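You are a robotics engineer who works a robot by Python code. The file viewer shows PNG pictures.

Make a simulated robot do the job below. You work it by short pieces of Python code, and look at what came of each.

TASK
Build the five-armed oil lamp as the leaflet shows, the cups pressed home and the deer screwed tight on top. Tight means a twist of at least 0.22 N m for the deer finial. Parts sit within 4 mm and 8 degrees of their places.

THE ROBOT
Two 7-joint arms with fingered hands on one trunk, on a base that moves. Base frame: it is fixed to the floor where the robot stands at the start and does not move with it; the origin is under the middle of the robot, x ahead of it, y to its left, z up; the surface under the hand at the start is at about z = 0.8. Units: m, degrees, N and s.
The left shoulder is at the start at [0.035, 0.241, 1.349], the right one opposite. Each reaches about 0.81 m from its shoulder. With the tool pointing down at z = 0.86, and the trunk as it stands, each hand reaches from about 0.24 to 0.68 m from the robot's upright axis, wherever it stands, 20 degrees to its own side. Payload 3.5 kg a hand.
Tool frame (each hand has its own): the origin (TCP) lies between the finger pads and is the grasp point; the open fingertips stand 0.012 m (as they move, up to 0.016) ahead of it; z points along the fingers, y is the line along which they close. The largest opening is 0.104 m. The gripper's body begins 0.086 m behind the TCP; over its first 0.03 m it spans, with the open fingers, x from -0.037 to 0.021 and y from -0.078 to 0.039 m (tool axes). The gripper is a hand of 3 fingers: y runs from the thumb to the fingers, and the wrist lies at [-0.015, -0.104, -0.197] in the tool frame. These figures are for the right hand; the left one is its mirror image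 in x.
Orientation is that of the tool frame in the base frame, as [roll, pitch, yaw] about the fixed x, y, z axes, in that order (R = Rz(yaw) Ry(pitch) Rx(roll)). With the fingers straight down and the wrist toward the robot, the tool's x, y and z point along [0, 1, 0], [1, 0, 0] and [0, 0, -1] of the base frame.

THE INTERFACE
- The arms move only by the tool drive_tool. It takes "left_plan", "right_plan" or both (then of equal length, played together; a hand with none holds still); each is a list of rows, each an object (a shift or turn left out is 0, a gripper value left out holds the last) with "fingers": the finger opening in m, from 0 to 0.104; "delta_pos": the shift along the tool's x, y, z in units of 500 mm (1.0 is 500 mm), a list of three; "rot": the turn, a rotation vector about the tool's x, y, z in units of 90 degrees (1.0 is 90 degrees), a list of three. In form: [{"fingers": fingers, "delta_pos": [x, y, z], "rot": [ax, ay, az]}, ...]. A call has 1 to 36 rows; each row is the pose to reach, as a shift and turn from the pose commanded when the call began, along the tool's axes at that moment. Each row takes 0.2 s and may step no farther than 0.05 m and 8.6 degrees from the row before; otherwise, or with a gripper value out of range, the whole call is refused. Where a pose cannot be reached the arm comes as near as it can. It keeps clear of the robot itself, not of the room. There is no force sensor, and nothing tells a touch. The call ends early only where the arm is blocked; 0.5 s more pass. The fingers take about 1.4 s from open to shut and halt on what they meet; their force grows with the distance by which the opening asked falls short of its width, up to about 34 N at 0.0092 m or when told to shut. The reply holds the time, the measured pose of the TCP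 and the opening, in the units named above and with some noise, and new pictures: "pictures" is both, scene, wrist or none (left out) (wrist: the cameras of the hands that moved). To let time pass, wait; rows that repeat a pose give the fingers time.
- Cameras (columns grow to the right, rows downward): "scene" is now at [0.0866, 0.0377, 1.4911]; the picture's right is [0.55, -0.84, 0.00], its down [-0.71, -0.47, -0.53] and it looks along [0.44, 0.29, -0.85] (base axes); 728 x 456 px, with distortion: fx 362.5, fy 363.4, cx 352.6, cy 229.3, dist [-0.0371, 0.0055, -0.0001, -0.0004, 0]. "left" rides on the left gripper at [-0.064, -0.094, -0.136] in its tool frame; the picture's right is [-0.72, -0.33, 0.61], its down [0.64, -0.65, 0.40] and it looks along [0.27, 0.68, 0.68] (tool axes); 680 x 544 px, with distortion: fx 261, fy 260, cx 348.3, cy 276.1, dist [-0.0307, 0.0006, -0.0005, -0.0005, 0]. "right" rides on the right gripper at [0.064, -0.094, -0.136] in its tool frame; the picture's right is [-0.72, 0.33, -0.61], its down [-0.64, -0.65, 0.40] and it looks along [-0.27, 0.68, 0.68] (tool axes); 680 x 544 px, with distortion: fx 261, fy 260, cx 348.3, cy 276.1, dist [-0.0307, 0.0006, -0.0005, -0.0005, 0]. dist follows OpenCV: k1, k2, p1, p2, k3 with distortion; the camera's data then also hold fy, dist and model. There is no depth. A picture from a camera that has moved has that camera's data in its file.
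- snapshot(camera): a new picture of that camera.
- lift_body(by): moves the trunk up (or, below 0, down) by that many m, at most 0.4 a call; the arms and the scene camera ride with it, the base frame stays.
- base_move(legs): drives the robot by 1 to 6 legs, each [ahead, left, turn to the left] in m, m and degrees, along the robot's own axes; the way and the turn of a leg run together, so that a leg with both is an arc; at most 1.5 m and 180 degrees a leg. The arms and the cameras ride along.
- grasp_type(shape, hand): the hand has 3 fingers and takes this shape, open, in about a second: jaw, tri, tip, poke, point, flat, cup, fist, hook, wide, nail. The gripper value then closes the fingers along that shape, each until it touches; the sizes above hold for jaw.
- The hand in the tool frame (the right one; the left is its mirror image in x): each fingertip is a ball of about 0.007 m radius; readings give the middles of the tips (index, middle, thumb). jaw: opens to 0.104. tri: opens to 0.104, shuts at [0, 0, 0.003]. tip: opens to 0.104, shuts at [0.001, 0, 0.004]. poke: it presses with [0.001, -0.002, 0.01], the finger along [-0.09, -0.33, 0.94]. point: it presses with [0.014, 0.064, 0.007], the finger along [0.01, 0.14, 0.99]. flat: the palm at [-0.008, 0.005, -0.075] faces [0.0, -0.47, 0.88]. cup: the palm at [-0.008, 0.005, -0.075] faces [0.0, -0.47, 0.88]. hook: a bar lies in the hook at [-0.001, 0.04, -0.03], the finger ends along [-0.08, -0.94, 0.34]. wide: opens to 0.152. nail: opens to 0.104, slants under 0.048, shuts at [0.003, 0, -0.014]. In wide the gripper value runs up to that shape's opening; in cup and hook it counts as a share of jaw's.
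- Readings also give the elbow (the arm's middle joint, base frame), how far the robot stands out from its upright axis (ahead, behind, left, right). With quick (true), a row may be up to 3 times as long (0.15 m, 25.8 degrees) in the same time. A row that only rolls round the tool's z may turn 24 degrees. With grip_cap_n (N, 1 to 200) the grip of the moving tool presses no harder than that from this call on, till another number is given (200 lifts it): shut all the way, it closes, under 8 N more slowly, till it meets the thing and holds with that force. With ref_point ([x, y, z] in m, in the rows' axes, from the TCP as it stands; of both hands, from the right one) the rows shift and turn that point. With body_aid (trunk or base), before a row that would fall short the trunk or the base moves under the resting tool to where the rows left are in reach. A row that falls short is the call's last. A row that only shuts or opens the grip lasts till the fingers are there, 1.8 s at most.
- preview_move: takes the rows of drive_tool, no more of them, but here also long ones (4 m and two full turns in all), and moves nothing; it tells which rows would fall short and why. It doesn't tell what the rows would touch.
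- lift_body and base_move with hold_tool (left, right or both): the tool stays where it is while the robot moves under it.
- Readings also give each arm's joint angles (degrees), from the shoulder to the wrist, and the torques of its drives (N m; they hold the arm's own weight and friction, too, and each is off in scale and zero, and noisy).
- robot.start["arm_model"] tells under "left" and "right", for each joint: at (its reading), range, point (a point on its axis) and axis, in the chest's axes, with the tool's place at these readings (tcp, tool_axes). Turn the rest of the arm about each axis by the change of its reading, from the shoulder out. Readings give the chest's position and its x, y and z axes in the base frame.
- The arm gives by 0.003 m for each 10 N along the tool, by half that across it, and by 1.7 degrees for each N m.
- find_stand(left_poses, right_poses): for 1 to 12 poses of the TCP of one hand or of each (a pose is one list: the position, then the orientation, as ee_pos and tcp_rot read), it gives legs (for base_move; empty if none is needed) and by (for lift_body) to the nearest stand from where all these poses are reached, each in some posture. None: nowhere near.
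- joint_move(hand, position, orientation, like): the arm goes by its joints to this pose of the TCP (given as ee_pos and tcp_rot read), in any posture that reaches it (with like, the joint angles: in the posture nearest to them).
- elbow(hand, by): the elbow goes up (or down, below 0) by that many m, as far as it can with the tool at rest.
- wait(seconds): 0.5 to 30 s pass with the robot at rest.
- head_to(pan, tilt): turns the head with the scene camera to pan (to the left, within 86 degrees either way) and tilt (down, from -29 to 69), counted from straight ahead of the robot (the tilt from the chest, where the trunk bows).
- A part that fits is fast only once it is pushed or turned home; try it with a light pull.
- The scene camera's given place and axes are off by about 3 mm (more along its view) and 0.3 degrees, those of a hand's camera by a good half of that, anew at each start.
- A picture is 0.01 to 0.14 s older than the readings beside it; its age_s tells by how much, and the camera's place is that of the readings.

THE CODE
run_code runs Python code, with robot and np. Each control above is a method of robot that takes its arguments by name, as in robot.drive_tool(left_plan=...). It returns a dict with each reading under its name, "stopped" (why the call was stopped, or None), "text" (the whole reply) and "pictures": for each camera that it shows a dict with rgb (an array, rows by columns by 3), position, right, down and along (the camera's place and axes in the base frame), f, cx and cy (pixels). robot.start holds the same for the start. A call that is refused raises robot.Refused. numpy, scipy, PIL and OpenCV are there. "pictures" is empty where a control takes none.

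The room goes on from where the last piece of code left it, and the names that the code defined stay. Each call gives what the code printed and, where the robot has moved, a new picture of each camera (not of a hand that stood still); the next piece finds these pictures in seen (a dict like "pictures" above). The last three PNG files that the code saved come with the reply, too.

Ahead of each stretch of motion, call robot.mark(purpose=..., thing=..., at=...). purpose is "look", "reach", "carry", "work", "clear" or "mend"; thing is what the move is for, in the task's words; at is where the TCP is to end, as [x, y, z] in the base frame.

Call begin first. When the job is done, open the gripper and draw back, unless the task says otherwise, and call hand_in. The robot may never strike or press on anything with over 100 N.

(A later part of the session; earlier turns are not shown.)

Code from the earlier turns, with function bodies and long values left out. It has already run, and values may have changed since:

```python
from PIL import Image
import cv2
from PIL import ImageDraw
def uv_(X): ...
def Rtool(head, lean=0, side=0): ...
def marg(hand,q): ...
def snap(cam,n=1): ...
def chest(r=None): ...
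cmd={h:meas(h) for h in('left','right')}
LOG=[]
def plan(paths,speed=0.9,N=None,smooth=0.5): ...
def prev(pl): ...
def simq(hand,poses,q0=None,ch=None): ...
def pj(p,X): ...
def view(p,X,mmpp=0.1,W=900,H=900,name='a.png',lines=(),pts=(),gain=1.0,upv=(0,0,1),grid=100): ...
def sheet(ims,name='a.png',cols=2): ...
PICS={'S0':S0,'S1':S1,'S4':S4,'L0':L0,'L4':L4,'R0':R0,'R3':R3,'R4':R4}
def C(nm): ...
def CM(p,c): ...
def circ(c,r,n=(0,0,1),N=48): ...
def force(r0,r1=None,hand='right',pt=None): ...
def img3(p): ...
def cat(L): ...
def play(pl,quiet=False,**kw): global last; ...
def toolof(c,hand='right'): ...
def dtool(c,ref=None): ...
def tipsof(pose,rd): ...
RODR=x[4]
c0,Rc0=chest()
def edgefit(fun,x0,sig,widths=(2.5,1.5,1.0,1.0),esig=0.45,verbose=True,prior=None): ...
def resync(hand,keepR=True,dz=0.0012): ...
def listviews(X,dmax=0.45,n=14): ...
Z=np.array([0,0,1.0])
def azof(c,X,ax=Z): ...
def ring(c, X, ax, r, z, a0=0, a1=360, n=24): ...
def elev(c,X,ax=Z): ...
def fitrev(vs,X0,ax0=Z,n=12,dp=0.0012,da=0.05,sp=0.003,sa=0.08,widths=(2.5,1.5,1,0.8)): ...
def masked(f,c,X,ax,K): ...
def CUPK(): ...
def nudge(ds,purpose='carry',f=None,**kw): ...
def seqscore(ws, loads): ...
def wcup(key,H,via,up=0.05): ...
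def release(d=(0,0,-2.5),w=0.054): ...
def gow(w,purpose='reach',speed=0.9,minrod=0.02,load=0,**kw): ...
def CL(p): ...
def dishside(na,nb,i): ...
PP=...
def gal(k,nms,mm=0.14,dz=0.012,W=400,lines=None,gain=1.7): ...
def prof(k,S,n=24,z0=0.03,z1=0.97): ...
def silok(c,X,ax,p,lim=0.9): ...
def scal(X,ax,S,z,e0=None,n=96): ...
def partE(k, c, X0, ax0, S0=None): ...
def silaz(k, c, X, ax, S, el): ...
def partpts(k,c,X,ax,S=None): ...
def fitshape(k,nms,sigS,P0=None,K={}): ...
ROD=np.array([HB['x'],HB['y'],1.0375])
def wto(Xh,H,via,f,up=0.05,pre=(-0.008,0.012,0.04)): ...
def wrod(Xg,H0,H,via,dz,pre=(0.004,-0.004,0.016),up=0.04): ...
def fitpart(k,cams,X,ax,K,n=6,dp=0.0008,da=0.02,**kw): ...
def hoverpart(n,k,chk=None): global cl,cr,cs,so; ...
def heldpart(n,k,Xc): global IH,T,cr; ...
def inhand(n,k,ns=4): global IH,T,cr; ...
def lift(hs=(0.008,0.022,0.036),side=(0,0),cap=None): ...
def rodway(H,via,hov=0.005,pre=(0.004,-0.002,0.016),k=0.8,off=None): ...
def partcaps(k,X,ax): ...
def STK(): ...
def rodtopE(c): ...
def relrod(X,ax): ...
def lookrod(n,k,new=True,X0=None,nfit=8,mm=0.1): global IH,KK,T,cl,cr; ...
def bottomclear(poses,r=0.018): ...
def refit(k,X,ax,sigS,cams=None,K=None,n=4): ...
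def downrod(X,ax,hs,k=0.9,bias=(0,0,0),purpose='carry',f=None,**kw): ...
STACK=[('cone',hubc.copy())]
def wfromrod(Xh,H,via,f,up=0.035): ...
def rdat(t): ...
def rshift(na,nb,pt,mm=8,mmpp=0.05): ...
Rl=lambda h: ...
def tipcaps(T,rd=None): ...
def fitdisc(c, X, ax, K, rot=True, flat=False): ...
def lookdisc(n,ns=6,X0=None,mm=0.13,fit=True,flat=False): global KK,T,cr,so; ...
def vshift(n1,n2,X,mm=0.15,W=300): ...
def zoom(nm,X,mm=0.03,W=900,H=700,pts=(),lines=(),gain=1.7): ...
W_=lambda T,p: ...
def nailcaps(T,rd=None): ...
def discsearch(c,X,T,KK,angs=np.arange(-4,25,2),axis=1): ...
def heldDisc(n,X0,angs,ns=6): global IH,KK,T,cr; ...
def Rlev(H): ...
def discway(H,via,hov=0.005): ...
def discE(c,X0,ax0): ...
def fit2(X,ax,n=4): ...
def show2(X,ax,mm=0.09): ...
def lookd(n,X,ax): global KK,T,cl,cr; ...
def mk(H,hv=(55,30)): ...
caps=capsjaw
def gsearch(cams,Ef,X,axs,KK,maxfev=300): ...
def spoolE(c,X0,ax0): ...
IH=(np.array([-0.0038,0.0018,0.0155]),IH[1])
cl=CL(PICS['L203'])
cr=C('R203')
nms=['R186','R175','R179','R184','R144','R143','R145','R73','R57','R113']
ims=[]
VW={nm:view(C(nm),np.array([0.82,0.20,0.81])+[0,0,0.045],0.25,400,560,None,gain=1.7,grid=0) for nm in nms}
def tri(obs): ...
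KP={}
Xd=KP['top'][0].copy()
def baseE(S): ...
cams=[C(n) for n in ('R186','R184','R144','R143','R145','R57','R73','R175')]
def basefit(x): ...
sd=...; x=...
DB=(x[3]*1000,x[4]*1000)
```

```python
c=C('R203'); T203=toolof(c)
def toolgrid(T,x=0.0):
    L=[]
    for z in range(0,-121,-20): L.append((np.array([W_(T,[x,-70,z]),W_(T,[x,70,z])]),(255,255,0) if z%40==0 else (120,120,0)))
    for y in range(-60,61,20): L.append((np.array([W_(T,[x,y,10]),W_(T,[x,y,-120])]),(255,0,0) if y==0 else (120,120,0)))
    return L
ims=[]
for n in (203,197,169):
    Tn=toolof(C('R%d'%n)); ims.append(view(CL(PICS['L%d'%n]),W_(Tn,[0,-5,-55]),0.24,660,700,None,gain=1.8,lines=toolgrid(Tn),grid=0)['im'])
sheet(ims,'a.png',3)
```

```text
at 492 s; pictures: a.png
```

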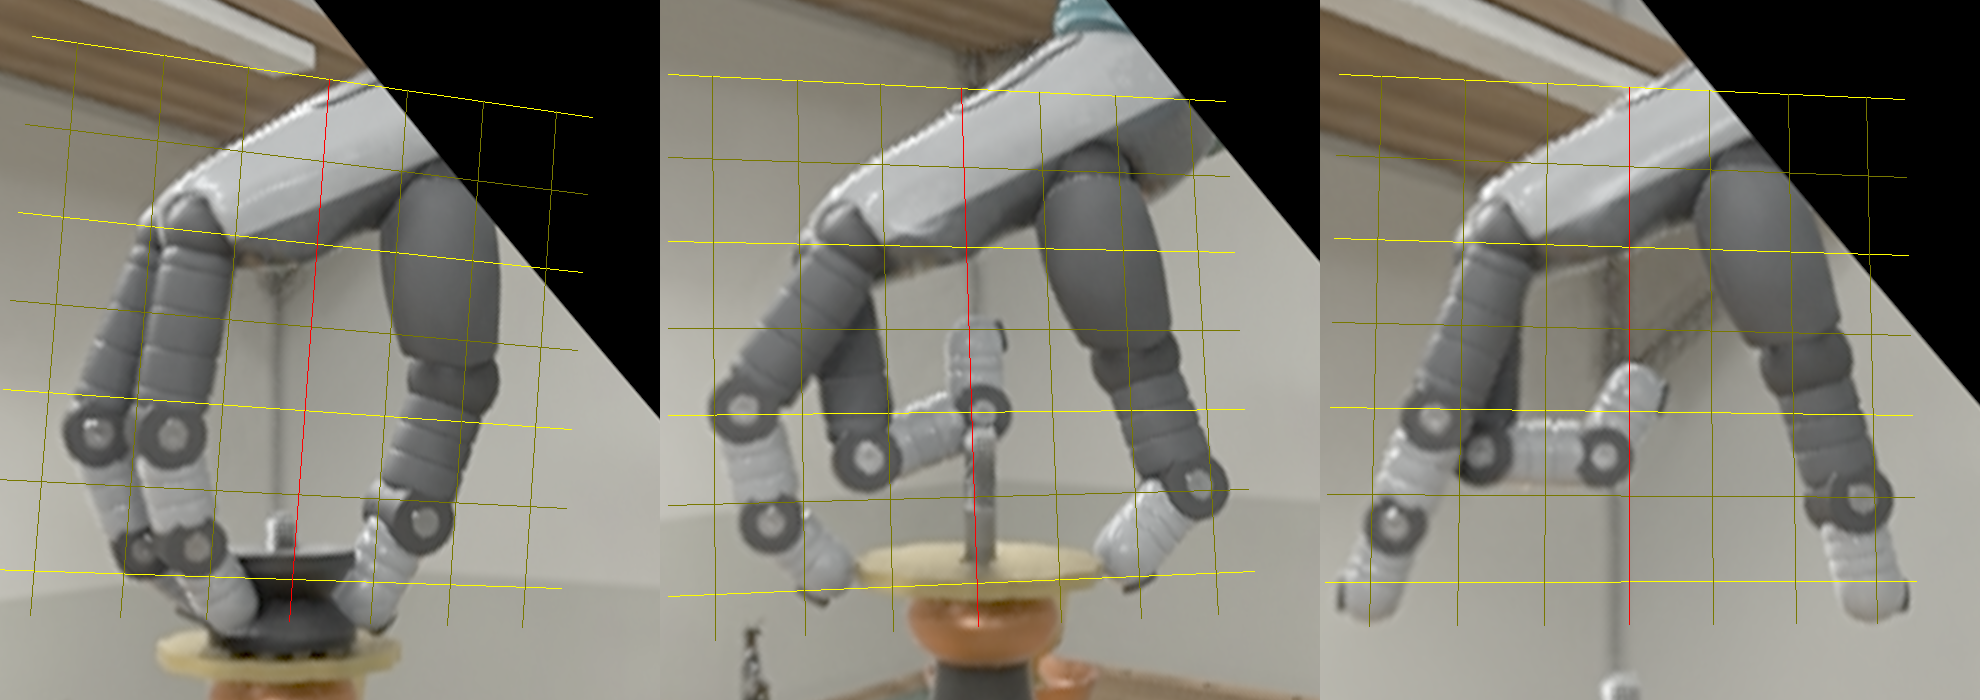

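```python
cc,Rcc=chest(); print(c0,cc)
def chz(dz): return cc+[0,0,dz],Rcc
Xt=np.r_[ROD[:2],1.082]
def sweep(dz,q0=None,H0=68,step=6):
    ch=chz(dz); q=simq('right',[(Xt+[0,0,-dz*(1-s)],Rtool(H0),0) for s in np.linspace(0,1,8)],q0,ch)[-1][0]; out={}
    for sg in (1,-1):
        Hs=np.arange(H0,H0+sg*260,sg*step); qq=simq('right',[(Xt,Rtool(h),0) for h in Hs],q,ch)
        for h,(q_,e,el) in zip(Hs,qq):
            if e>1e-3: break
            out[int(h)]=(q_,marg('right',q_),el)
    return out
for dz in (-0.125,-0.06,0,0.05,0.1,0.15,0.2):
    o=sweep(dz); hs=sorted(o); ok=[h for h in hs if o[h][1]>7]
    print('dz',dz,'range',hs[0],hs[-1],'margin>7:',(ok[0],ok[-1],len(ok)*6) if ok else None)
    for h in hs[::7]: print('    ',h,o[h][0].round(0),round(o[h][1]),o[h][2].round(2))
```

```text
[0.0032 0.1388 1.3507] [0.0001 0.1358 1.3787]
dz -0.125 range -70 296 margin>7: (62, 188, 132)
     -70 [ 132.   -8. -146.   84.  147.  -89.  172.] 0 [0.3  0.24 1.43]
     -28 [ 107.   14. -102.  102.   95. -115.  166.] 0 [0.41 0.22 1.33]
     14 [  98.   25.  -91.  121.   69. -115.  131.] 0 [0.46 0.19 1.28]
     56 [  66.   33.  -57.  132.   45. -112.   73.] 3 [0.47 0.13 1.15]
     98 [ 63.  45. -51. 127.  66. -84.  28.] 17 [0.49 0.07 1.16]
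     140 [ 65.  42. -49. 110.  93. -83. -24.] 32 [0.49 0.09 1.16]
     182 [  70.   30.  -52.   90.  107. -103.  -65.] 12 [0.47 0.15 1.17]
     224 [  85.   22.  -74.   77.  117. -115. -104.] 0 [0.45 0.2  1.23]
     266 [ 103.   13. -102.   77.  122. -115. -147.] 0 [0.41 0.23 1.31]
dz -0.06 range -28 302 margin>7: (68, 188, 126)
     -28 [  96.   15. -102.  102.   85. -115.  169.] 0 [0.42 0.23 1.33]
     14 [  86.   25.  -92.  121.   56. -115.  131.] 0 [0.46 0.19 1.29]
     56 [  42.   26.  -45.  132.   22. -113.   56.] 2 [0.41 0.11 1.12]
     98 [ 41.  37. -38. 127.  52. -88.  17.] 17 [0.45 0.06 1.14]
     140 [ 48.  36. -39. 110.  82. -87. -30.] 28 [0.46 0.08 1.16]
     182 [  58.   27.  -46.   90.   96. -105.  -70.] 10 [0.44 0.14 1.18]
     224 [  74.   20.  -69.   76.  106. -115. -107.] 0 [0.44 0.2  1.24]
     266 [  91.   14.  -96.   76.  111. -115. -145.] 0 [0.42 0.23 1.31]
dz 0 range -4 302 margin>7: (56, 188, 138)
     -4 [  15.  -22.  -25.  111.  -58. -115.   54.] 0 [0.16 0.16 1.12]
     38 [  26.   13.  -41.  126.   -6. -115.   54.] 0 [0.33 0.1  1.11]
     80 [ 25.  27. -34. 128.  27. -92.  25.] 16 [0.39 0.05 1.14]
     122 [ 33.  34. -34. 115.  62. -82. -18.] 29 [0.42 0.05 1.17]
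     164 [ 45.  29. -40.  96.  84. -95. -61.] 20 [0.43 0.1  1.2 ]
     206 [  57.   20.  -50.   78.   89. -114.  -97.] 1 [0.42 0.17 1.23]
     248 [  75.   15.  -82.   71.  100. -115. -133.] 0 [0.42 0.22 1.3 ]
     290 [  84.   11.  -98.   80.   94. -115. -164.] 0 [0.41 0.24 1.33]
dz 0.05 range -16 296 margin>7: (38, 206, 174)
     -16 [  15.  -20.  -24.  101.  -56. -115.   72.] 0 [0.16 0.15 1.16]
     26 [  19.    9.  -42.  118.  -17. -111.   62.] 4 [0.3  0.09 1.15]
     68 [ 20.  26. -39. 125.  13. -88.  35.] 19 [0.36 0.03 1.17]
     110 [ 28.  37. -40. 116.  51. -71.  -6.] 28 [0.42 0.02 1.21]
     152 [ 41.  34. -46.  97.  81. -80. -54.] 35 [0.44 0.07 1.24]
     194 [  53.   24.  -55.   78.   89. -101.  -93.] 14 [0.42 0.15 1.26]
     236 [  63.   14.  -69.   66.   88. -115. -128.] 0 [0.4  0.2  1.29]
     278 [  74.   10.  -92.   72.   87. -115. -159.] 0 [0.4  0.23 1.33]
dz 0.1 range -34 290 margin>7: (14, 230, 222)
     -34 [  17.  -23.  -18.   86.  -56. -115.   93.] 0 [0.16 0.17 1.22]
     8 [  15.    2.  -39.  106.  -29. -109.   74.] 6 [0.25 0.09 1.19]
     50 [ 14.  19. -41. 117.  -5. -89.  49.] 26 [0.32 0.03 1.2 ]
     92 [ 22.  35. -44. 115.  31. -66.  14.] 29 [0.4  0.01 1.24]
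     134 [ 36.  38. -52. 100.  71. -63. -38.] 44 [0.44 0.04 1.28]
     176 [ 48.  29. -58.  80.  89. -84. -83.] 31 [0.43 0.11 1.3 ]
     218 [  58.   16.  -68.   62.   88. -104. -120.] 11 [0.4  0.19 1.32]
     260 [  64.    9.  -81.   60.   80. -113. -152.] 2 [0.38 0.22 1.34]
dz 0.15 range -52 284 margin>7: (-10, 266, 282)
     -52 [  23.  -23.  -13.   69.  -48. -115.  117.] 0 [0.18 0.19 1.28]
     -10 [  13.   -7.  -34.   90.  -38. -106.   89.] 9 [0.21 0.11 1.24]
     32 [ 10.  11. -40. 106. -20. -88.  62.] 27 [0.27 0.04 1.23]
     74 [ 15.  29. -45. 110.  11. -66.  32.] 34 [0.36 0.01 1.27]
     116 [ 31.  39. -57. 100.  56. -50. -16.] 44 [0.43 0.02 1.32]
     158 [ 44.  33. -63.  81.  88. -66. -72.] 49 [0.43 0.09 1.34]
     200 [  54.   19.  -71.   59.   92.  -90. -112.] 25 [0.41 0.17 1.36]
     242 [  61.    7.  -82.   47.   85. -103. -146.] 12 [0.37 0.22 1.38]
     284 [  64.    4.  -94.   57.   74. -107. -172.] 0 [0.36 0.23 1.38]
dz 0.2 range -106 266 margin>7: (-28, 248, 282)
     -106 [  47.  -22.   22.   27.  -38. -107.  172.] 0 [0.25 0.25 1.4 ]
     -64 [  30.  -22.   -8.   49.  -40. -110.  136.] 1 [0.2  0.21 1.35]
     -22 [  15.  -13.  -28.   74.  -41. -101.  102.] 10 [0.2  0.13 1.3 ]
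     20 [  8.   4. -38.  93. -28. -85.  73.] 27 [0.24 0.06 1.28]
     62 [ 11.  23. -45. 101.  -2. -63.  44.] 43 [0.33 0.01 1.3 ]
     104 [ 29.  37. -62.  95.  41. -41.   1.] 49 [0.41 0.02 1.36]
     146 [ 44.  33. -73.  77.  89. -50. -66.] 56 [0.43 0.08 1.39]
     188 [  53.   19.  -76.   52.   97.  -77. -110.] 38 [0.4  0.16 1.4 ]
     230 [  59.    1.  -86.   28.   91.  -94. -148.] 21 [0.34 0.23 1.42]
at 492 s; pictures: none, as the robot has not moved
```

```python
print(sorted(set((round(r['chest position'][2],2),tuple(np.round(r['robot x, y, heading'],2))) for cm,r in LOG if 'chest position' in r)))
Xg=PP['deer']+[0,0,0.049]
for H in (70,):
  for side in (0,-8,8,-15,15):
    for zz in (0,0.05):
        res=[]
        for dz in np.arange(0,-0.2,-0.01):
            ch=chz(dz); path=[(np.array([0.6,0.25,0.95+dz]),Rtool(60),0),(Xg+[0,0,zz],Rtool(H,0,side),0)]
            q,e,el=simq('right',path,None,ch)[-1]
            if e==0 and q[3]>22: res=(round(dz,2),q.round(0),el.round(2)); break
        print(H,side,zz,Rtool(H,0,side)[:,2].round(2),res)
r=robot.find_stand(right_poses=[list(Xg+[0,0,z])+[180,0,160] for z in (0,0.05)]); print(r['text'])
```

```text
[(1.2, (np.float64(-0.01), np.float64(0.13), np.float64(54.6))), (1.25, (np.float64(-0.01), np.float64(0.13), np.float64(54.6))), (1.35, (np.float64(-0.01), np.float64(0.13), np.float64(54.6))), (1.38, (np.float64(-0.01), np.float64(0.13), np.float64(54.6))), (1.42, (np.float64(-0.01), np.float64(0.13), np.float64(54.6)))]
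70 0 0 [ 0.  0. -1.] []
70 0 0.05 [ 0.  0. -1.] []
70 -8 0 [ 0.13 -0.05 -0.99] (np.float64(-0.17), array([ 57.,  49., -29.,  25.,  80., -55., -62.]), array([0.49, 0.04, 1.11]))
70 -8 0.05 [ 0.13 -0.05 -0.99] (np.float64(-0.12), array([ 57.,  49., -29.,  25.,  80., -55., -62.]), array([0.49, 0.04, 1.16]))
70 8 0 [-0.13  0.05 -0.99] []
70 8 0.05 [-0.13  0.05 -0.99] []
70 -15 0 [ 0.24 -0.09 -0.97] (np.float64(-0.11), array([ 50.,  46., -29.,  24.,  80., -43., -67.]), array([0.48, 0.04, 1.14]))
70 -15 0.05 [ 0.24 -0.09 -0.97] (np.float64(-0.06), array([ 50.,  46., -29.,  24.,  80., -43., -67.]), array([0.48, 0.04, 1.19]))
70 15 0 [-0.24  0.09 -0.97] []
70 15 0.05 [-0.24  0.09 -0.97] []
legs: [[0.0, -0.075, 0.0], [0.0, 0.0, 15.0]]
by: -0.3
at 492 s; pictures: scene
```

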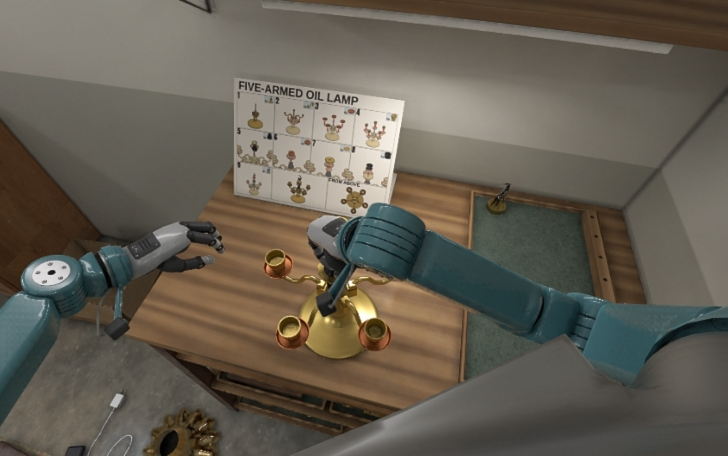

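```python
fa=np.radians(-19.7); EF=np.array([np.cos(fa),np.sin(fa),0]); ELf=np.array([-np.sin(fa),np.cos(fa),0])
def DW(p,X=None,fa_=None):
    X=PP['deer'] if X is None else X; p=np.array(p,float)/1000; return X+p[...,0:1]*EF+p[...,1:2]*ELf+p[...,2:3]*Z
def planeview(c,mm=0.2,off=1.2,gain=1.7):
    # the deer's middle plane, seen square on
    gx,gz=np.meshgrid(np.arange(-40,40,mm),np.arange(102,-4,-mm)); P_=DW(np.stack([gx,np.full_like(gx,off),gz],-1)); m=pj(c,P_).astype(np.float32)
    img=np.clip(cv2.remap(img3(c).astype(np.float32),m[...,0],m[...,1],cv2.INTER_CUBIC),0,255); im=Image.fromarray((255*(img/255)**(1/gain)).astype(np.uint8)); dr=ImageDraw.Draw(im)
    for z in range(0,101,10): dr.line([0,(102-z)/mm,12,(102-z)/mm],fill=(255,255,0)); dr.text((14,(102-z)/mm-5),str(z),fill=(255,255,0))
    for x in range(-30,31,10): dr.line([(x+40)/mm,0,(x+40)/mm,12],fill=(255,255,0)); dr.text(((x+40)/mm,14),str(x),fill=(255,255,0))
    dr.line([0,(102-46)/mm,80/mm,(102-46)/mm],fill=(0,255,255)); dr.line([40/mm,0,40/mm,106/mm],fill=(0,255,255))
    return im
ims=[planeview(C(n)) for n in ('R57','R42','R72','R74','R186')]
def topview(c,z,mm=0.2,gain=1.7):
    gx,gy=np.meshgrid(np.arange(-40,40,mm),np.arange(40,-40,-mm)); P_=DW(np.stack([gx,gy,np.full_like(gx,z)],-1)); m=pj(c,P_).astype(np.float32)
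    img=np.clip(cv2.remap(img3(c).astype(np.float32),m[...,0],m[...,1],cv2.INTER_CUBIC),0,255); im=Image.fromarray((255*(img/255)**(1/gain)).astype(np.uint8)); dr=ImageDraw.Draw(im)
    for y in (-10,-5,0,5,10): dr.line([0,(40-y)/mm,80/mm if y==0 else 60,(40-y)/mm],fill=(0,255,255))
    dr.line([40/mm,0,40/mm,80/mm],fill=(0,255,255)); return im
ims+=[topview(C(n),47) for n in ('R145','R142','R143','R144','R43')]
sheet(ims,'a.png',5)
```

```text
at 492 s; pictures: a.png
```

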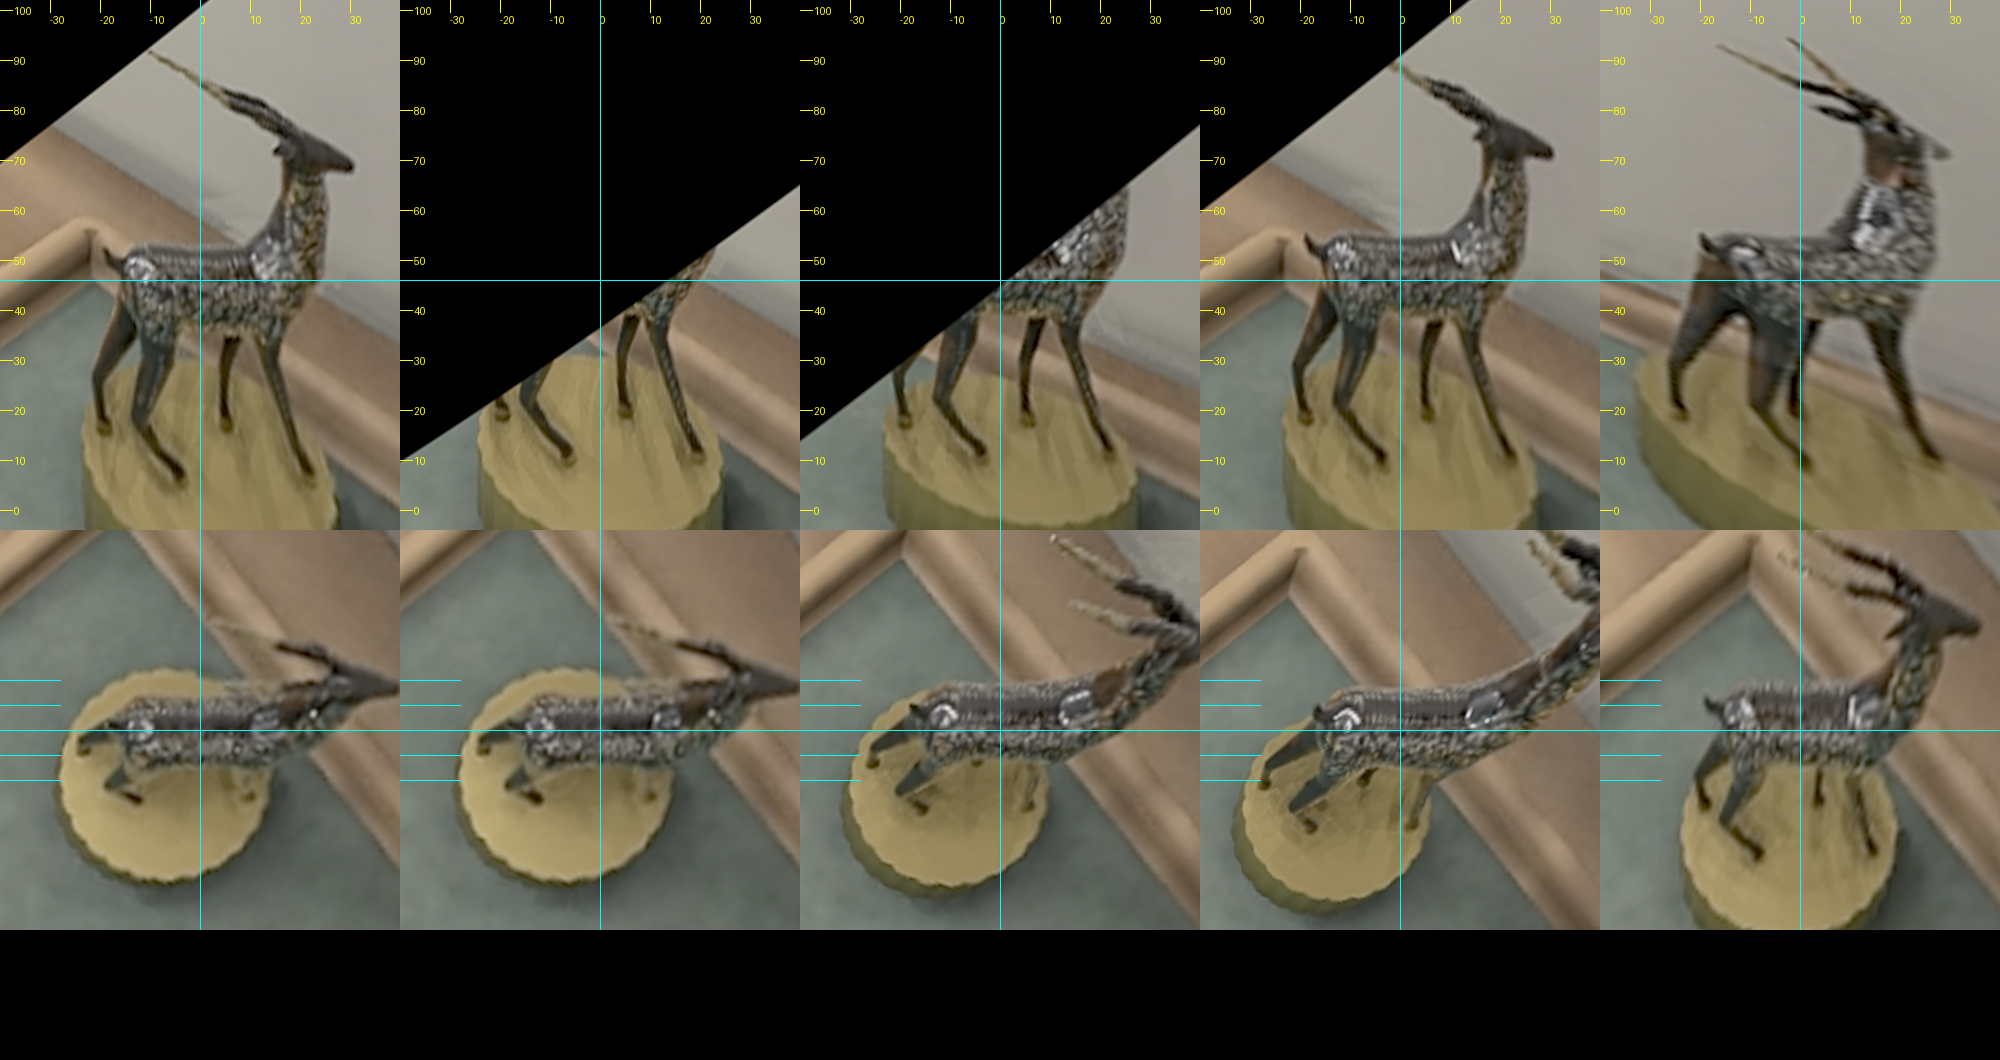

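```python
for dz in (-0.18,-0.1,0,0.06,0.12,0.14):
    q=None
    for d in np.linspace(0,dz,8): q,e,el=simq('left',[(*cmd['left'],0)],q,chz(d))[-1]
    print('left',dz,q.round(0),round(marg('left',q)),round(e,4),el.round(2))
X0,R0=cmd['right']
Hg=70.5; Rg=Rtool(Hg,0,-9); Xg=DW([0.5,0.3,45.5])-Rg@np.array([0,0,0.0033]); DZ=-0.17
Xw=Xg-EF*0.095+[0,0,0.042-DZ]
w1=[(X0+[0,0,0.022],R0,0.056),(X0+[0.03,-0.014,0.042],R0,0.056),(np.array([0.52,0.31,1.068]),Rtool(69,0,-4),0.052),(Xw,Rg,0.05)]
print(seqscore([w1],[False])); pl=plan({'right':w1},speed=0.85); prev(pl)
qq=simq('right',pl['right']); q=qq[-1][0]
path=[(Xw+[0,0,DZ]+(Xg-Xw-[0,0,DZ])*s,Rg,0) for s in np.linspace(0,1,6)]+[(Xg+[0,0,0.02]-EF*0.01,Rg,0)]
for q_,e,el in simq('right',path,q,chz(DZ)): print(q_.round(0),round(e,4),el.round(3))
print(Xw,uv_(Xw),uv_(Xw+Rg@np.array([-0.015,-0.104,-0.197])),uv_(Xw+Rg@np.array([0.064,-0.094,-0.136])))
for p in pl['right'][:6]: print(p[0].round(3))
```

```text
left -0.18 [ 50.  39. -47.  94. 102. -43. -45.] 50 0 [-0.21  0.55  1.05]
left -0.1 [ 42.  35. -46.  86. 106. -42. -60.] 58 0 [-0.2   0.53  1.09]
left 0 [ 35.  26. -42.  69. 112. -45. -82.] 49 0 [-0.18  0.5   1.16]
left 0.06 [ 34.  18. -39.  52. 116. -49. -98.] 41 0 [-0.15  0.48  1.2 ]
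left 0.12 [  44.    5.  -33.   11.  121.  -61. -124.] 9 0.0019 [-0.06  0.48  1.29]
left 0.14 [  38.    7.  -31.   22.  117.  -57. -121.] 20 0.0176 [-0.09  0.46  1.29]
[{'n': 13, 'marg': 14.2, 'err': 0.0, 'q2': 58, 'v': -0.215, 'rod': -0.002, 'cups': 0.072, 'end': [28.0, 58.0, -13.0, 77.0, 64.0, -61.0, -24.0]}]
13 rows; every row is in reach
right fingertips at the last pose, as now bent (base frame): [[0.715, 0.256, 1.064], [0.732, 0.253, 1.068], [0.709, 0.222, 1.067]]
[ 28.  58. -13.  77.  64. -61. -24.] 0 [ 0.47  -0.052  1.071]
[ 31.  56. -14.  71.  65. -60. -30.] 0 [ 0.472 -0.043  1.071]
[ 34.  55. -14.  63.  66. -59. -36.] 0 [ 0.475 -0.03   1.071]
[ 38.  53. -15.  55.  67. -59. -42.] 0 [ 0.478 -0.015  1.074]
[ 44.  51. -16.  44.  68. -58. -51.] 0 [0.483 0.005 1.081]
[ 53.  47. -16.  28.  68. -57. -62.] 0 [0.49  0.036 1.099]
[ 47.  51. -16.  41.  68. -60. -53.] 0 [0.487 0.012 1.09 ]
[0.7153 0.2402 1.07  ] [ 0.7545 -0.0058  1.07  ] [ 0.6773 -0.0772  1.2669] [ 0.6299 -0.0267  1.1943]
[0.324 0.383 1.032]
[0.339 0.377 1.052]
[0.375 0.362 1.064]
[0.413 0.349 1.066]
[0.451 0.335 1.067]
[0.489 0.321 1.067]
at 492 s; pictures: scene
```

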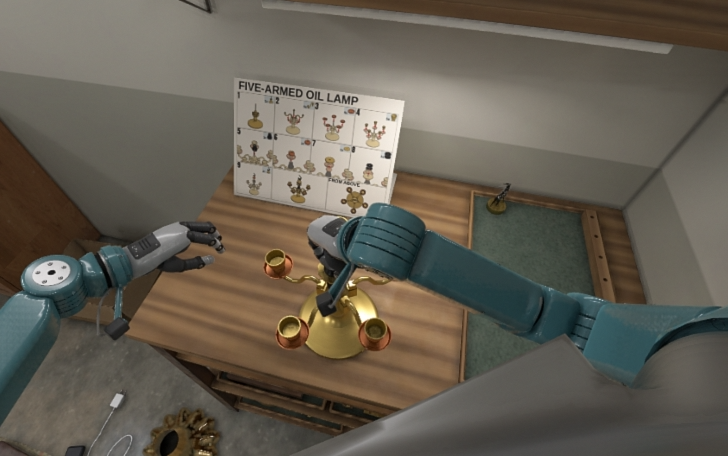

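```python
release((0,0,-0.8),0.054); STACK.append(('spool',np.array([0.3238,0.3856,1.0064])))
X0,R0=cmd['right']; Xw=np.r_[(Xg-EF*0.135)[:2],1.048]
w1=[(X0+[0,0,0.022],R0,0.054),(X0+[0.03,-0.014,0.040],R0,0.054),(np.array([0.50,0.32,1.058]),Rtool(69,0,-4),0.054),(Xw,Rg,0.054)]
THING='deer finial'
gow(w1,'reach',speed=0.85,minrod=-1,load=-1)
r=robot.lift_body(by=DZ,hold_tool='left'); last=r; print(r['stopped'],r['chest position'],r['right_ee_pos'],r['left_ee_pos'],r['left_joint angles'])
resync('right')
PICS['R204']=snap('right',6); PICS['L204']=snap('left',8); PICS['S204']=snap('scene',6)
cr=C('R204'); cl=CM(PICS['L204'],'L')
sheet([view(cr,PP['deer']+[0,0,0.045],0.2,600,600,None,gain=1.6,pts=list(baseE(DB)(cr,PP['deer'],Z)[0]))['im'],view(cl,ROD+[0,0,-0.03],0.2,600,600,None,gain=1.3,lines=[circ(ROD,RODR,Z)])['im']],'a.png',2)
```

```text
width 0.0533
12 rows; every row is in reach
right fingertips at the last pose, as now bent (base frame): [[0.683, 0.287, 1.042], [0.699, 0.281, 1.045], [0.665, 0.219, 1.044]]
rod 0.017
right pos [0.6785 0.2535 1.048 ] meas-cmd mm [ 0.9 -0.2  0. ] rot [ 0.07  0.19 -0.2 ] w 0.0537 q [22.2, 58.2, -15.2, 85.3, 59.8, -57.1, -14.7] tq [7.91, 10.24, 6.64, 2.42, 0.06, 0.8, -0.03] elbow [0.4634, -0.0637, 1.2331]
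t 496.0 chest [0.0012, 0.1354, 1.3817] stopped None
None [0.02, 0.1635, 1.2098] [0.6777, 0.2528, 0.877] [0.2372, 0.5875, 0.9979] [50.6, 42.4, -46.4, 102.4, 98.3, -40.3, -40.2]
right meas [0.6771 0.2531 0.877 ] R-cmd [ 0.04  0.04 -0.04]
at 499 s; pictures: scene, right, a.png
```

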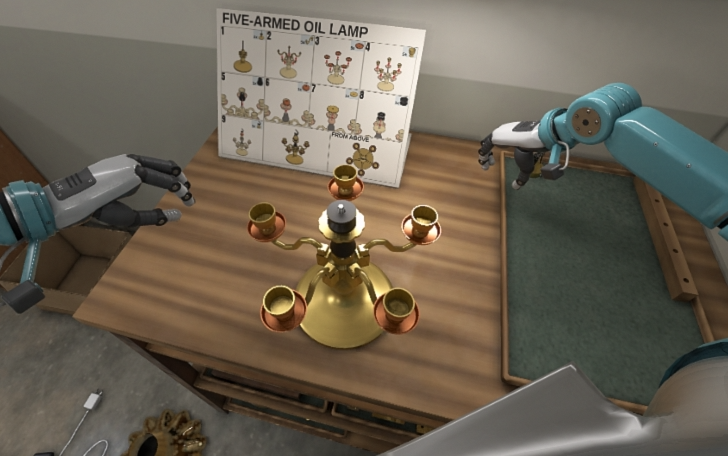

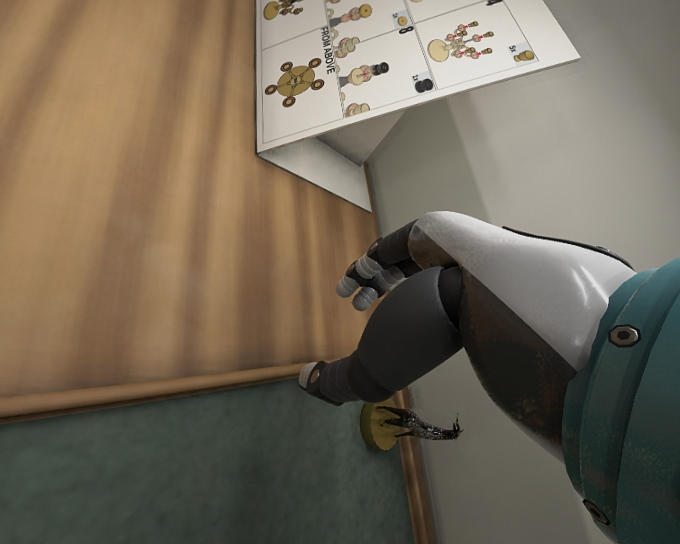

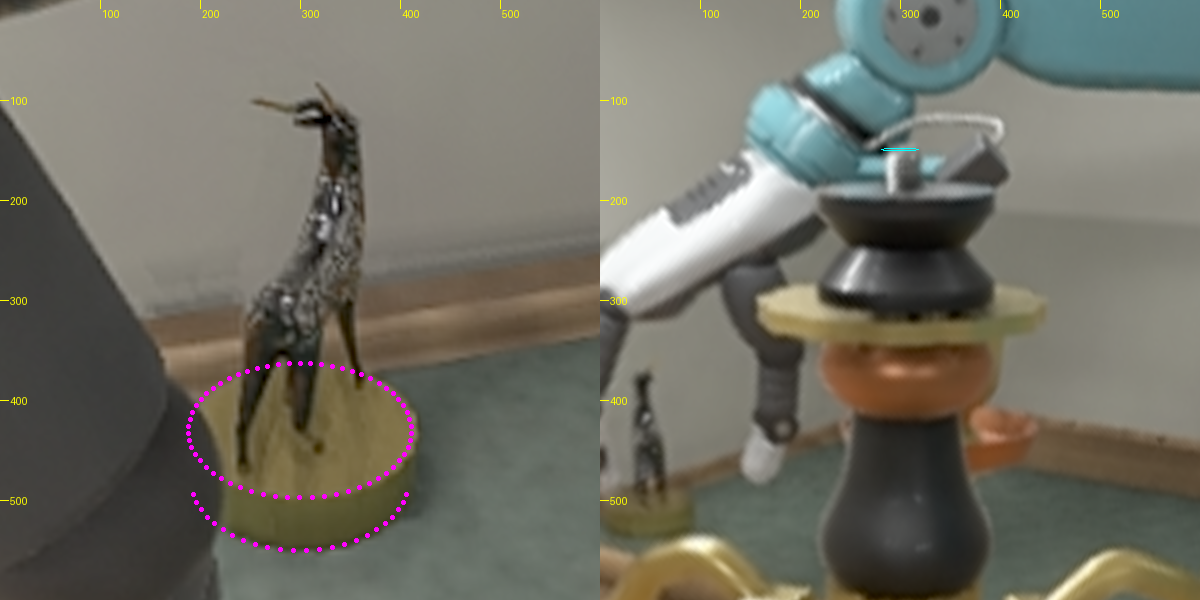

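```python
cs=CM(PICS['S204'],'S')
Image.fromarray(PICS['S204']['rgb'][0:195,205:435]).resize((1380,1170),Image.LANCZOS).save('a.png')
for side in (0,-3,-6,-9):
    Rg=Rtool(Hg,0,side); Xg=DW([0.5,0.3,45.5])-Rg@np.array([0,0,0.0033])
    pl=plan({'right':[(Xg-EF*0.03+[0,0,0.006],Rg,0.044),(Xg,Rg,0.04)]},speed=0.8); qq=simq('right',pl['right']); print(side,qq[-1][0].round(0),qq[-1][1]); prev(pl)
```

```text
0 [ 61.  50. -18.  22.  77. -64. -66.] 0
6 rows; every row is in reach
right fingertips at the last pose, as now bent (base frame): [[0.811, 0.242, 0.853], [0.827, 0.236, 0.853], [0.794, 0.174, 0.854]]
-3 [ 52.  52. -16.  34.  77. -62. -59.] 0
6 rows; every row is in reach
right fingertips at the last pose, as now bent (base frame): [[0.811, 0.242, 0.852], [0.827, 0.236, 0.853], [0.793, 0.175, 0.854]]
-6 [ 47.  54. -15.  42.  76. -59. -55.] 0
6 rows; every row is in reach
right fingertips at the last pose, as now bent (base frame): [[0.811, 0.242, 0.852], [0.827, 0.236, 0.854], [0.793, 0.175, 0.854]]
-9 [ 43.  55. -15.  48.  75. -57. -52.] 0
6 rows; every row is in reach
right fingertips at the last pose, as now bent (base frame): [[0.811, 0.241, 0.852], [0.827, 0.236, 0.854], [0.793, 0.175, 0.854]]
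at 499 s; pictures: scene, a.png
```

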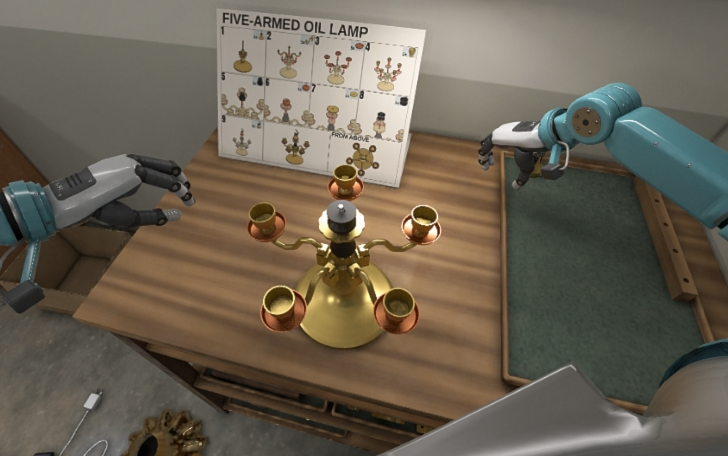

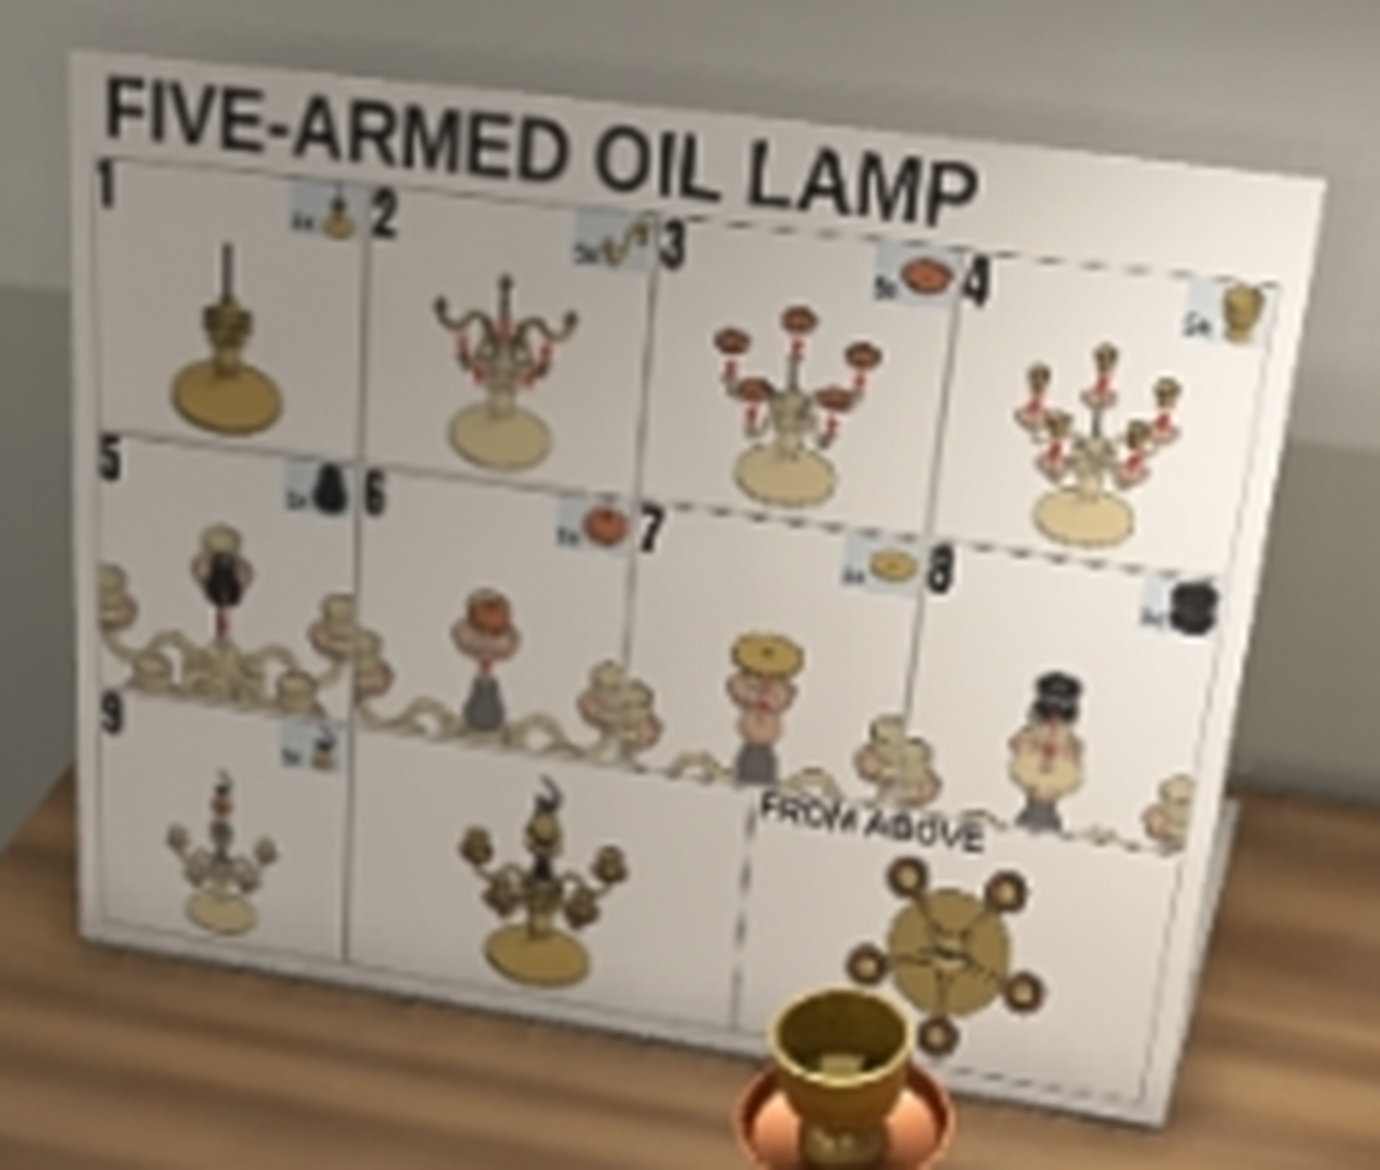

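```python
Rg=Rtool(Hg,0,-3); Xg=DW([0.5,0.3,45.5])-Rg@np.array([0,0,0.0033])+np.array([0.3,0.3,1.0])/1000
gow([(Xg-EF*0.035+[0,0,0.004],Rg,0.046),(Xg,Rg,0.04)],'reach',speed=0.6); print(last['right_fingertips']); rfree=last
def baseF(c,X0,ax0):
    el=elev(c,X0+ax0*0.007,ax0)
    def f(c,X,ax):
        if el>15: return cat([ring(c,X,ax,DB[0],DB[1],n=60),ring(c,X,ax,DB[0],0,-75,75,24)])
        pr=np.array([[DB[0],z,0,1] for z in np.linspace(1.5,DB[1]-1.5,8)])
        e1=np.cross(ax,azof(c,X,ax)); e1/=np.linalg.norm(e1); zs=np.linspace(1.5,DB[1]-1.5,8)/1000
        sd=(np.concatenate([X+ax*zs[:,None]+s*e1*DB[0]/1000 for s in (1,-1)]),np.tile(ax,(16,1)))
        return cat([sd,ring(c,X,ax,DB[0],0,*((-65,65) if elev(c,X,ax)>0 else (115,245)),20),ring(c,X,ax,DB[0],DB[1],-65,65,20)])
    return f
def deercaps(X,ax,fa):
    e1=np.array([np.cos(fa),np.sin(fa),0]); e1=e1-ax*(e1@ax); e1/=np.linalg.norm(e1); e2=np.cross(ax,e1); W=lambda p:X+(p[0]*e1+p[1]*e2+p[2]*ax)/1000
    return [(W([-10,0,46]),W([17,0,47]),0.008),(W([19,0,50]),W([21,0,72]),0.0055),(W([-12,3,42]),W([-19,5,16]),0.004),(W([-9,-4,42]),W([-11,-6,22]),0.004),(W([12,-3,40]),W([20,-5,15]),0.003),(W([8,4,40]),W([7,5,15]),0.003)]
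def deerpts(X,ax,fa):
    e1=np.array([np.cos(fa),np.sin(fa),0]); e1=e1-ax*(e1@ax); e1/=np.linalg.norm(e1); e2=np.cross(ax,e1)
    return [X+(p[0]*e1+p[1]*e2+p[2]*ax) for p in DKP]
DKP=[np.array([(KP[k][0]-PP['deer'])@e for e in (EF,ELf,Z)]) for k in ('hornL','hornR','nose','tail')]
PICS['R205']=snap('right',6); PICS['L205']=snap('left',6); cr=C('R205'); T=toolof(cr); KK=caps(T); print(dtool(cr))
Xd,axd=fitrev([(cr,masked(baseF(cr,PP['deer'],Z),cr,PP['deer'],Z,KK+deercaps(PP['deer'],Z,fa)))],PP['deer'],Z,n=6,dp=0.0008,da=0,sp=0.0015,sa=0.003); print(Xd,'in hand',(T[1].T@(Xd-T[0])*1000).round(1))
sheet([view(cr,Xd+[0,0,0.035],0.14,700,800,None,gain=1.8,pts=list(baseF(cr,Xd,axd)(cr,Xd,axd)[0])+deerpts(Xd,axd,fa)+tipsof(T,last))['im'],view(CM(PICS['L205'],'L'),Xd+[0,0,0.045],0.22,700,800,None,gain=1.6)['im']],'a.png',2)
```

```text
7 rows; every row is in reach
right fingertips at the last pose, as now bent (base frame): [[0.811, 0.242, 0.853], [0.827, 0.236, 0.854], [0.794, 0.175, 0.855]]
rod 0.288
right pos [0.8058 0.2075 0.8582] meas-cmd mm [ 0.5 -0.9 -0.9] rot [-0.09  0.03  0.09] w 0.0405 q [53.2, 51.9, -15.6, 32.5, 75.9, -62.4, -60.4] tq [10.06, 8.78, 3.73, 3.21, 0.41, 0.58, -0.05] elbow [0.509, 0.036, 1.0951]
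t 500.8 chest [0.0199, 0.1634, 1.21] stopped None
[[0.0059, 0.0269, 0.0043], [-0.0108, 0.0268, 0.0041], [0.0002, -0.0284, 0.0033]]
(array([-0.1, -0.5, -1.6]), array([-0.1 , -0.01,  0.06]))
scores [34.0, 34.0, 33.9, 33.9, 33.9, 33.8] sd [0.41 0.33 1.02] [0.2 0.2]
[0.8035 0.2071 0.8088] in hand [ 4.  -1.3 48.4]
at 501 s; pictures: scene, right, a.png
```

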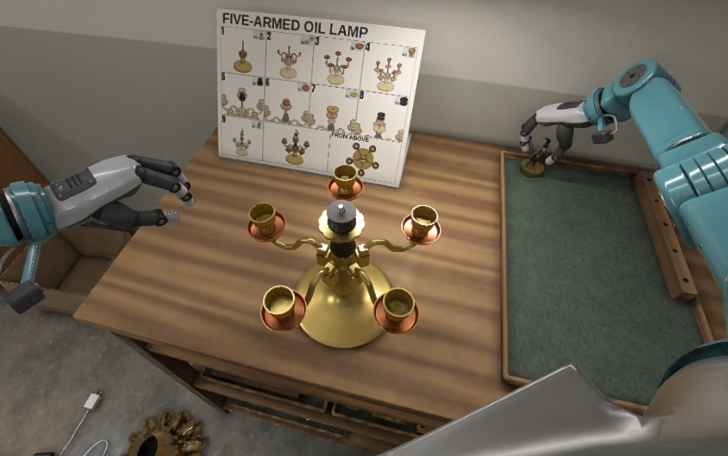

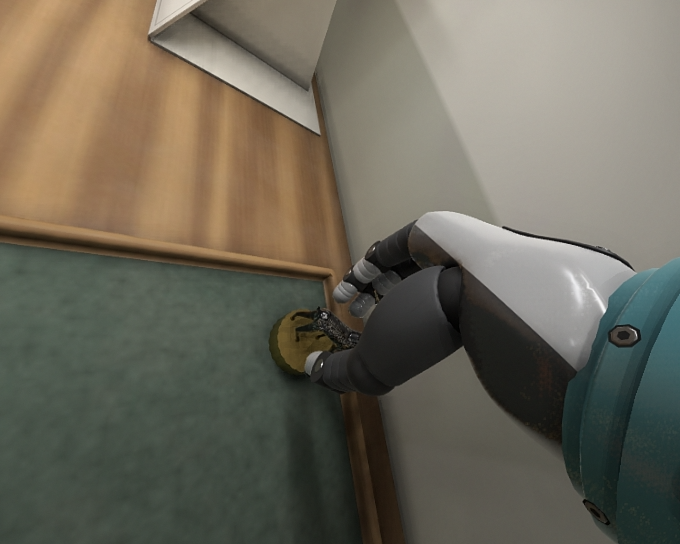

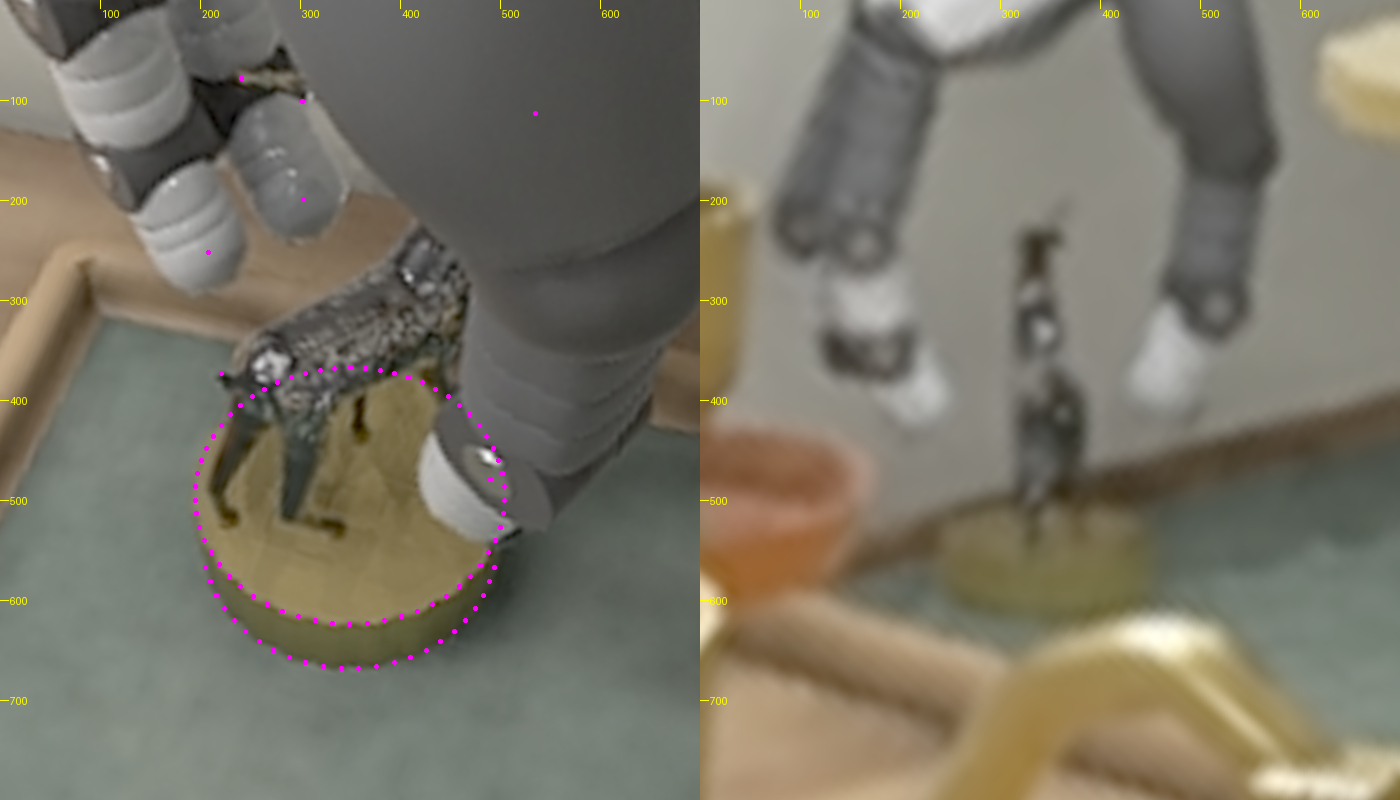

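```python
X0,R=cmd['right']; X1=X0+R[:,0]*0.001+[0,0,-0.0028]
robot.mark(purpose='reach',thing=THING,at=X1.tolist())
play({'right':[(X0+(X1-X0)*0.7,R,0.032),(X1,R,0.024),(X1,R,0.0)]},grip_cap_n=24); print(last['right_fingertips'],force(rfree)[0])
def lookdeer(n,Xd,axd,fa,free=True):
    global cr,T,KK,IH
    PICS['R%d'%n]=snap('right',6); PICS['L%d'%n]=snap('left',6); cr=C('R%d'%n); T=toolof(cr); KK=caps(T); print(dtool(cr))
    if Xd is None: Xd=T[0]+T[1]@IH[0]; axd=T[1]@IH[1]
    Xd,axd=fitrev([(cr,masked(baseF(cr,Xd,axd),cr,Xd,axd,KK+deercaps(Xd,axd,fa)))],Xd,axd,n=7,dp=0.001,da=0.02,sp=0.002,sa=0.05); IH=(T[1].T@(Xd-T[0]),T[1].T@axd)
    print(Xd,np.degrees(axd[:2]).round(1),'in hand',(IH[0]*1000).round(1),np.degrees(IH[1][:2]).round(1))
    sheet([view(cr,Xd+[0,0,0.035],0.14,700,800,None,gain=1.8,pts=list(baseF(cr,Xd,axd)(cr,Xd,axd)[0])+deerpts(Xd,axd,fa)+tipsof(T,last))['im'],view(CM(PICS['L%d'%n],'L'),Xd+[0,0,0.045],0.22,700,800,None,gain=1.6)['im']],'a.png',2)
    return Xd,axd
Xd,axd=lookdeer(206,Xd,axd,fa)
```

```text
right pos [0.805  0.2071 0.8541] meas-cmd mm [ 0.6 -1.6 -2.1] rot [-0.13 -0.06 -0.01] w 0.0179 q [52.1, 51.9, -15.4, 33.6, 76.0, -61.9, -59.8] tq [11.08, 9.74, 4.22, 3.53, 0.63, 0.56, -0.03] elbow [0.5058, 0.0321, 1.0921]
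t 502.7 chest [0.0201, 0.1634, 1.21] stopped None
[[0.0059, 0.014, 0.0029], [-0.0098, 0.0148, 0.0031], [0.0009, -0.0104, 0.0015]] [ 0.7286  0.4835 -2.9049]
(array([-0. , -0.3, -1.6]), array([-0.18, -0.12,  0.14]))
scores [24.8, 23.1, 19.6, 19.3, 15.6, 14.9, 14.1] sd [0.43 0.38 0.83] [0.7 0.8]
[0.8052 0.2065 0.8061] [3.9 8.8] in hand [ 1.3 -1.4 48.5] [-3.9  9.5]
at 503 s; pictures: scene, right, a.png
```

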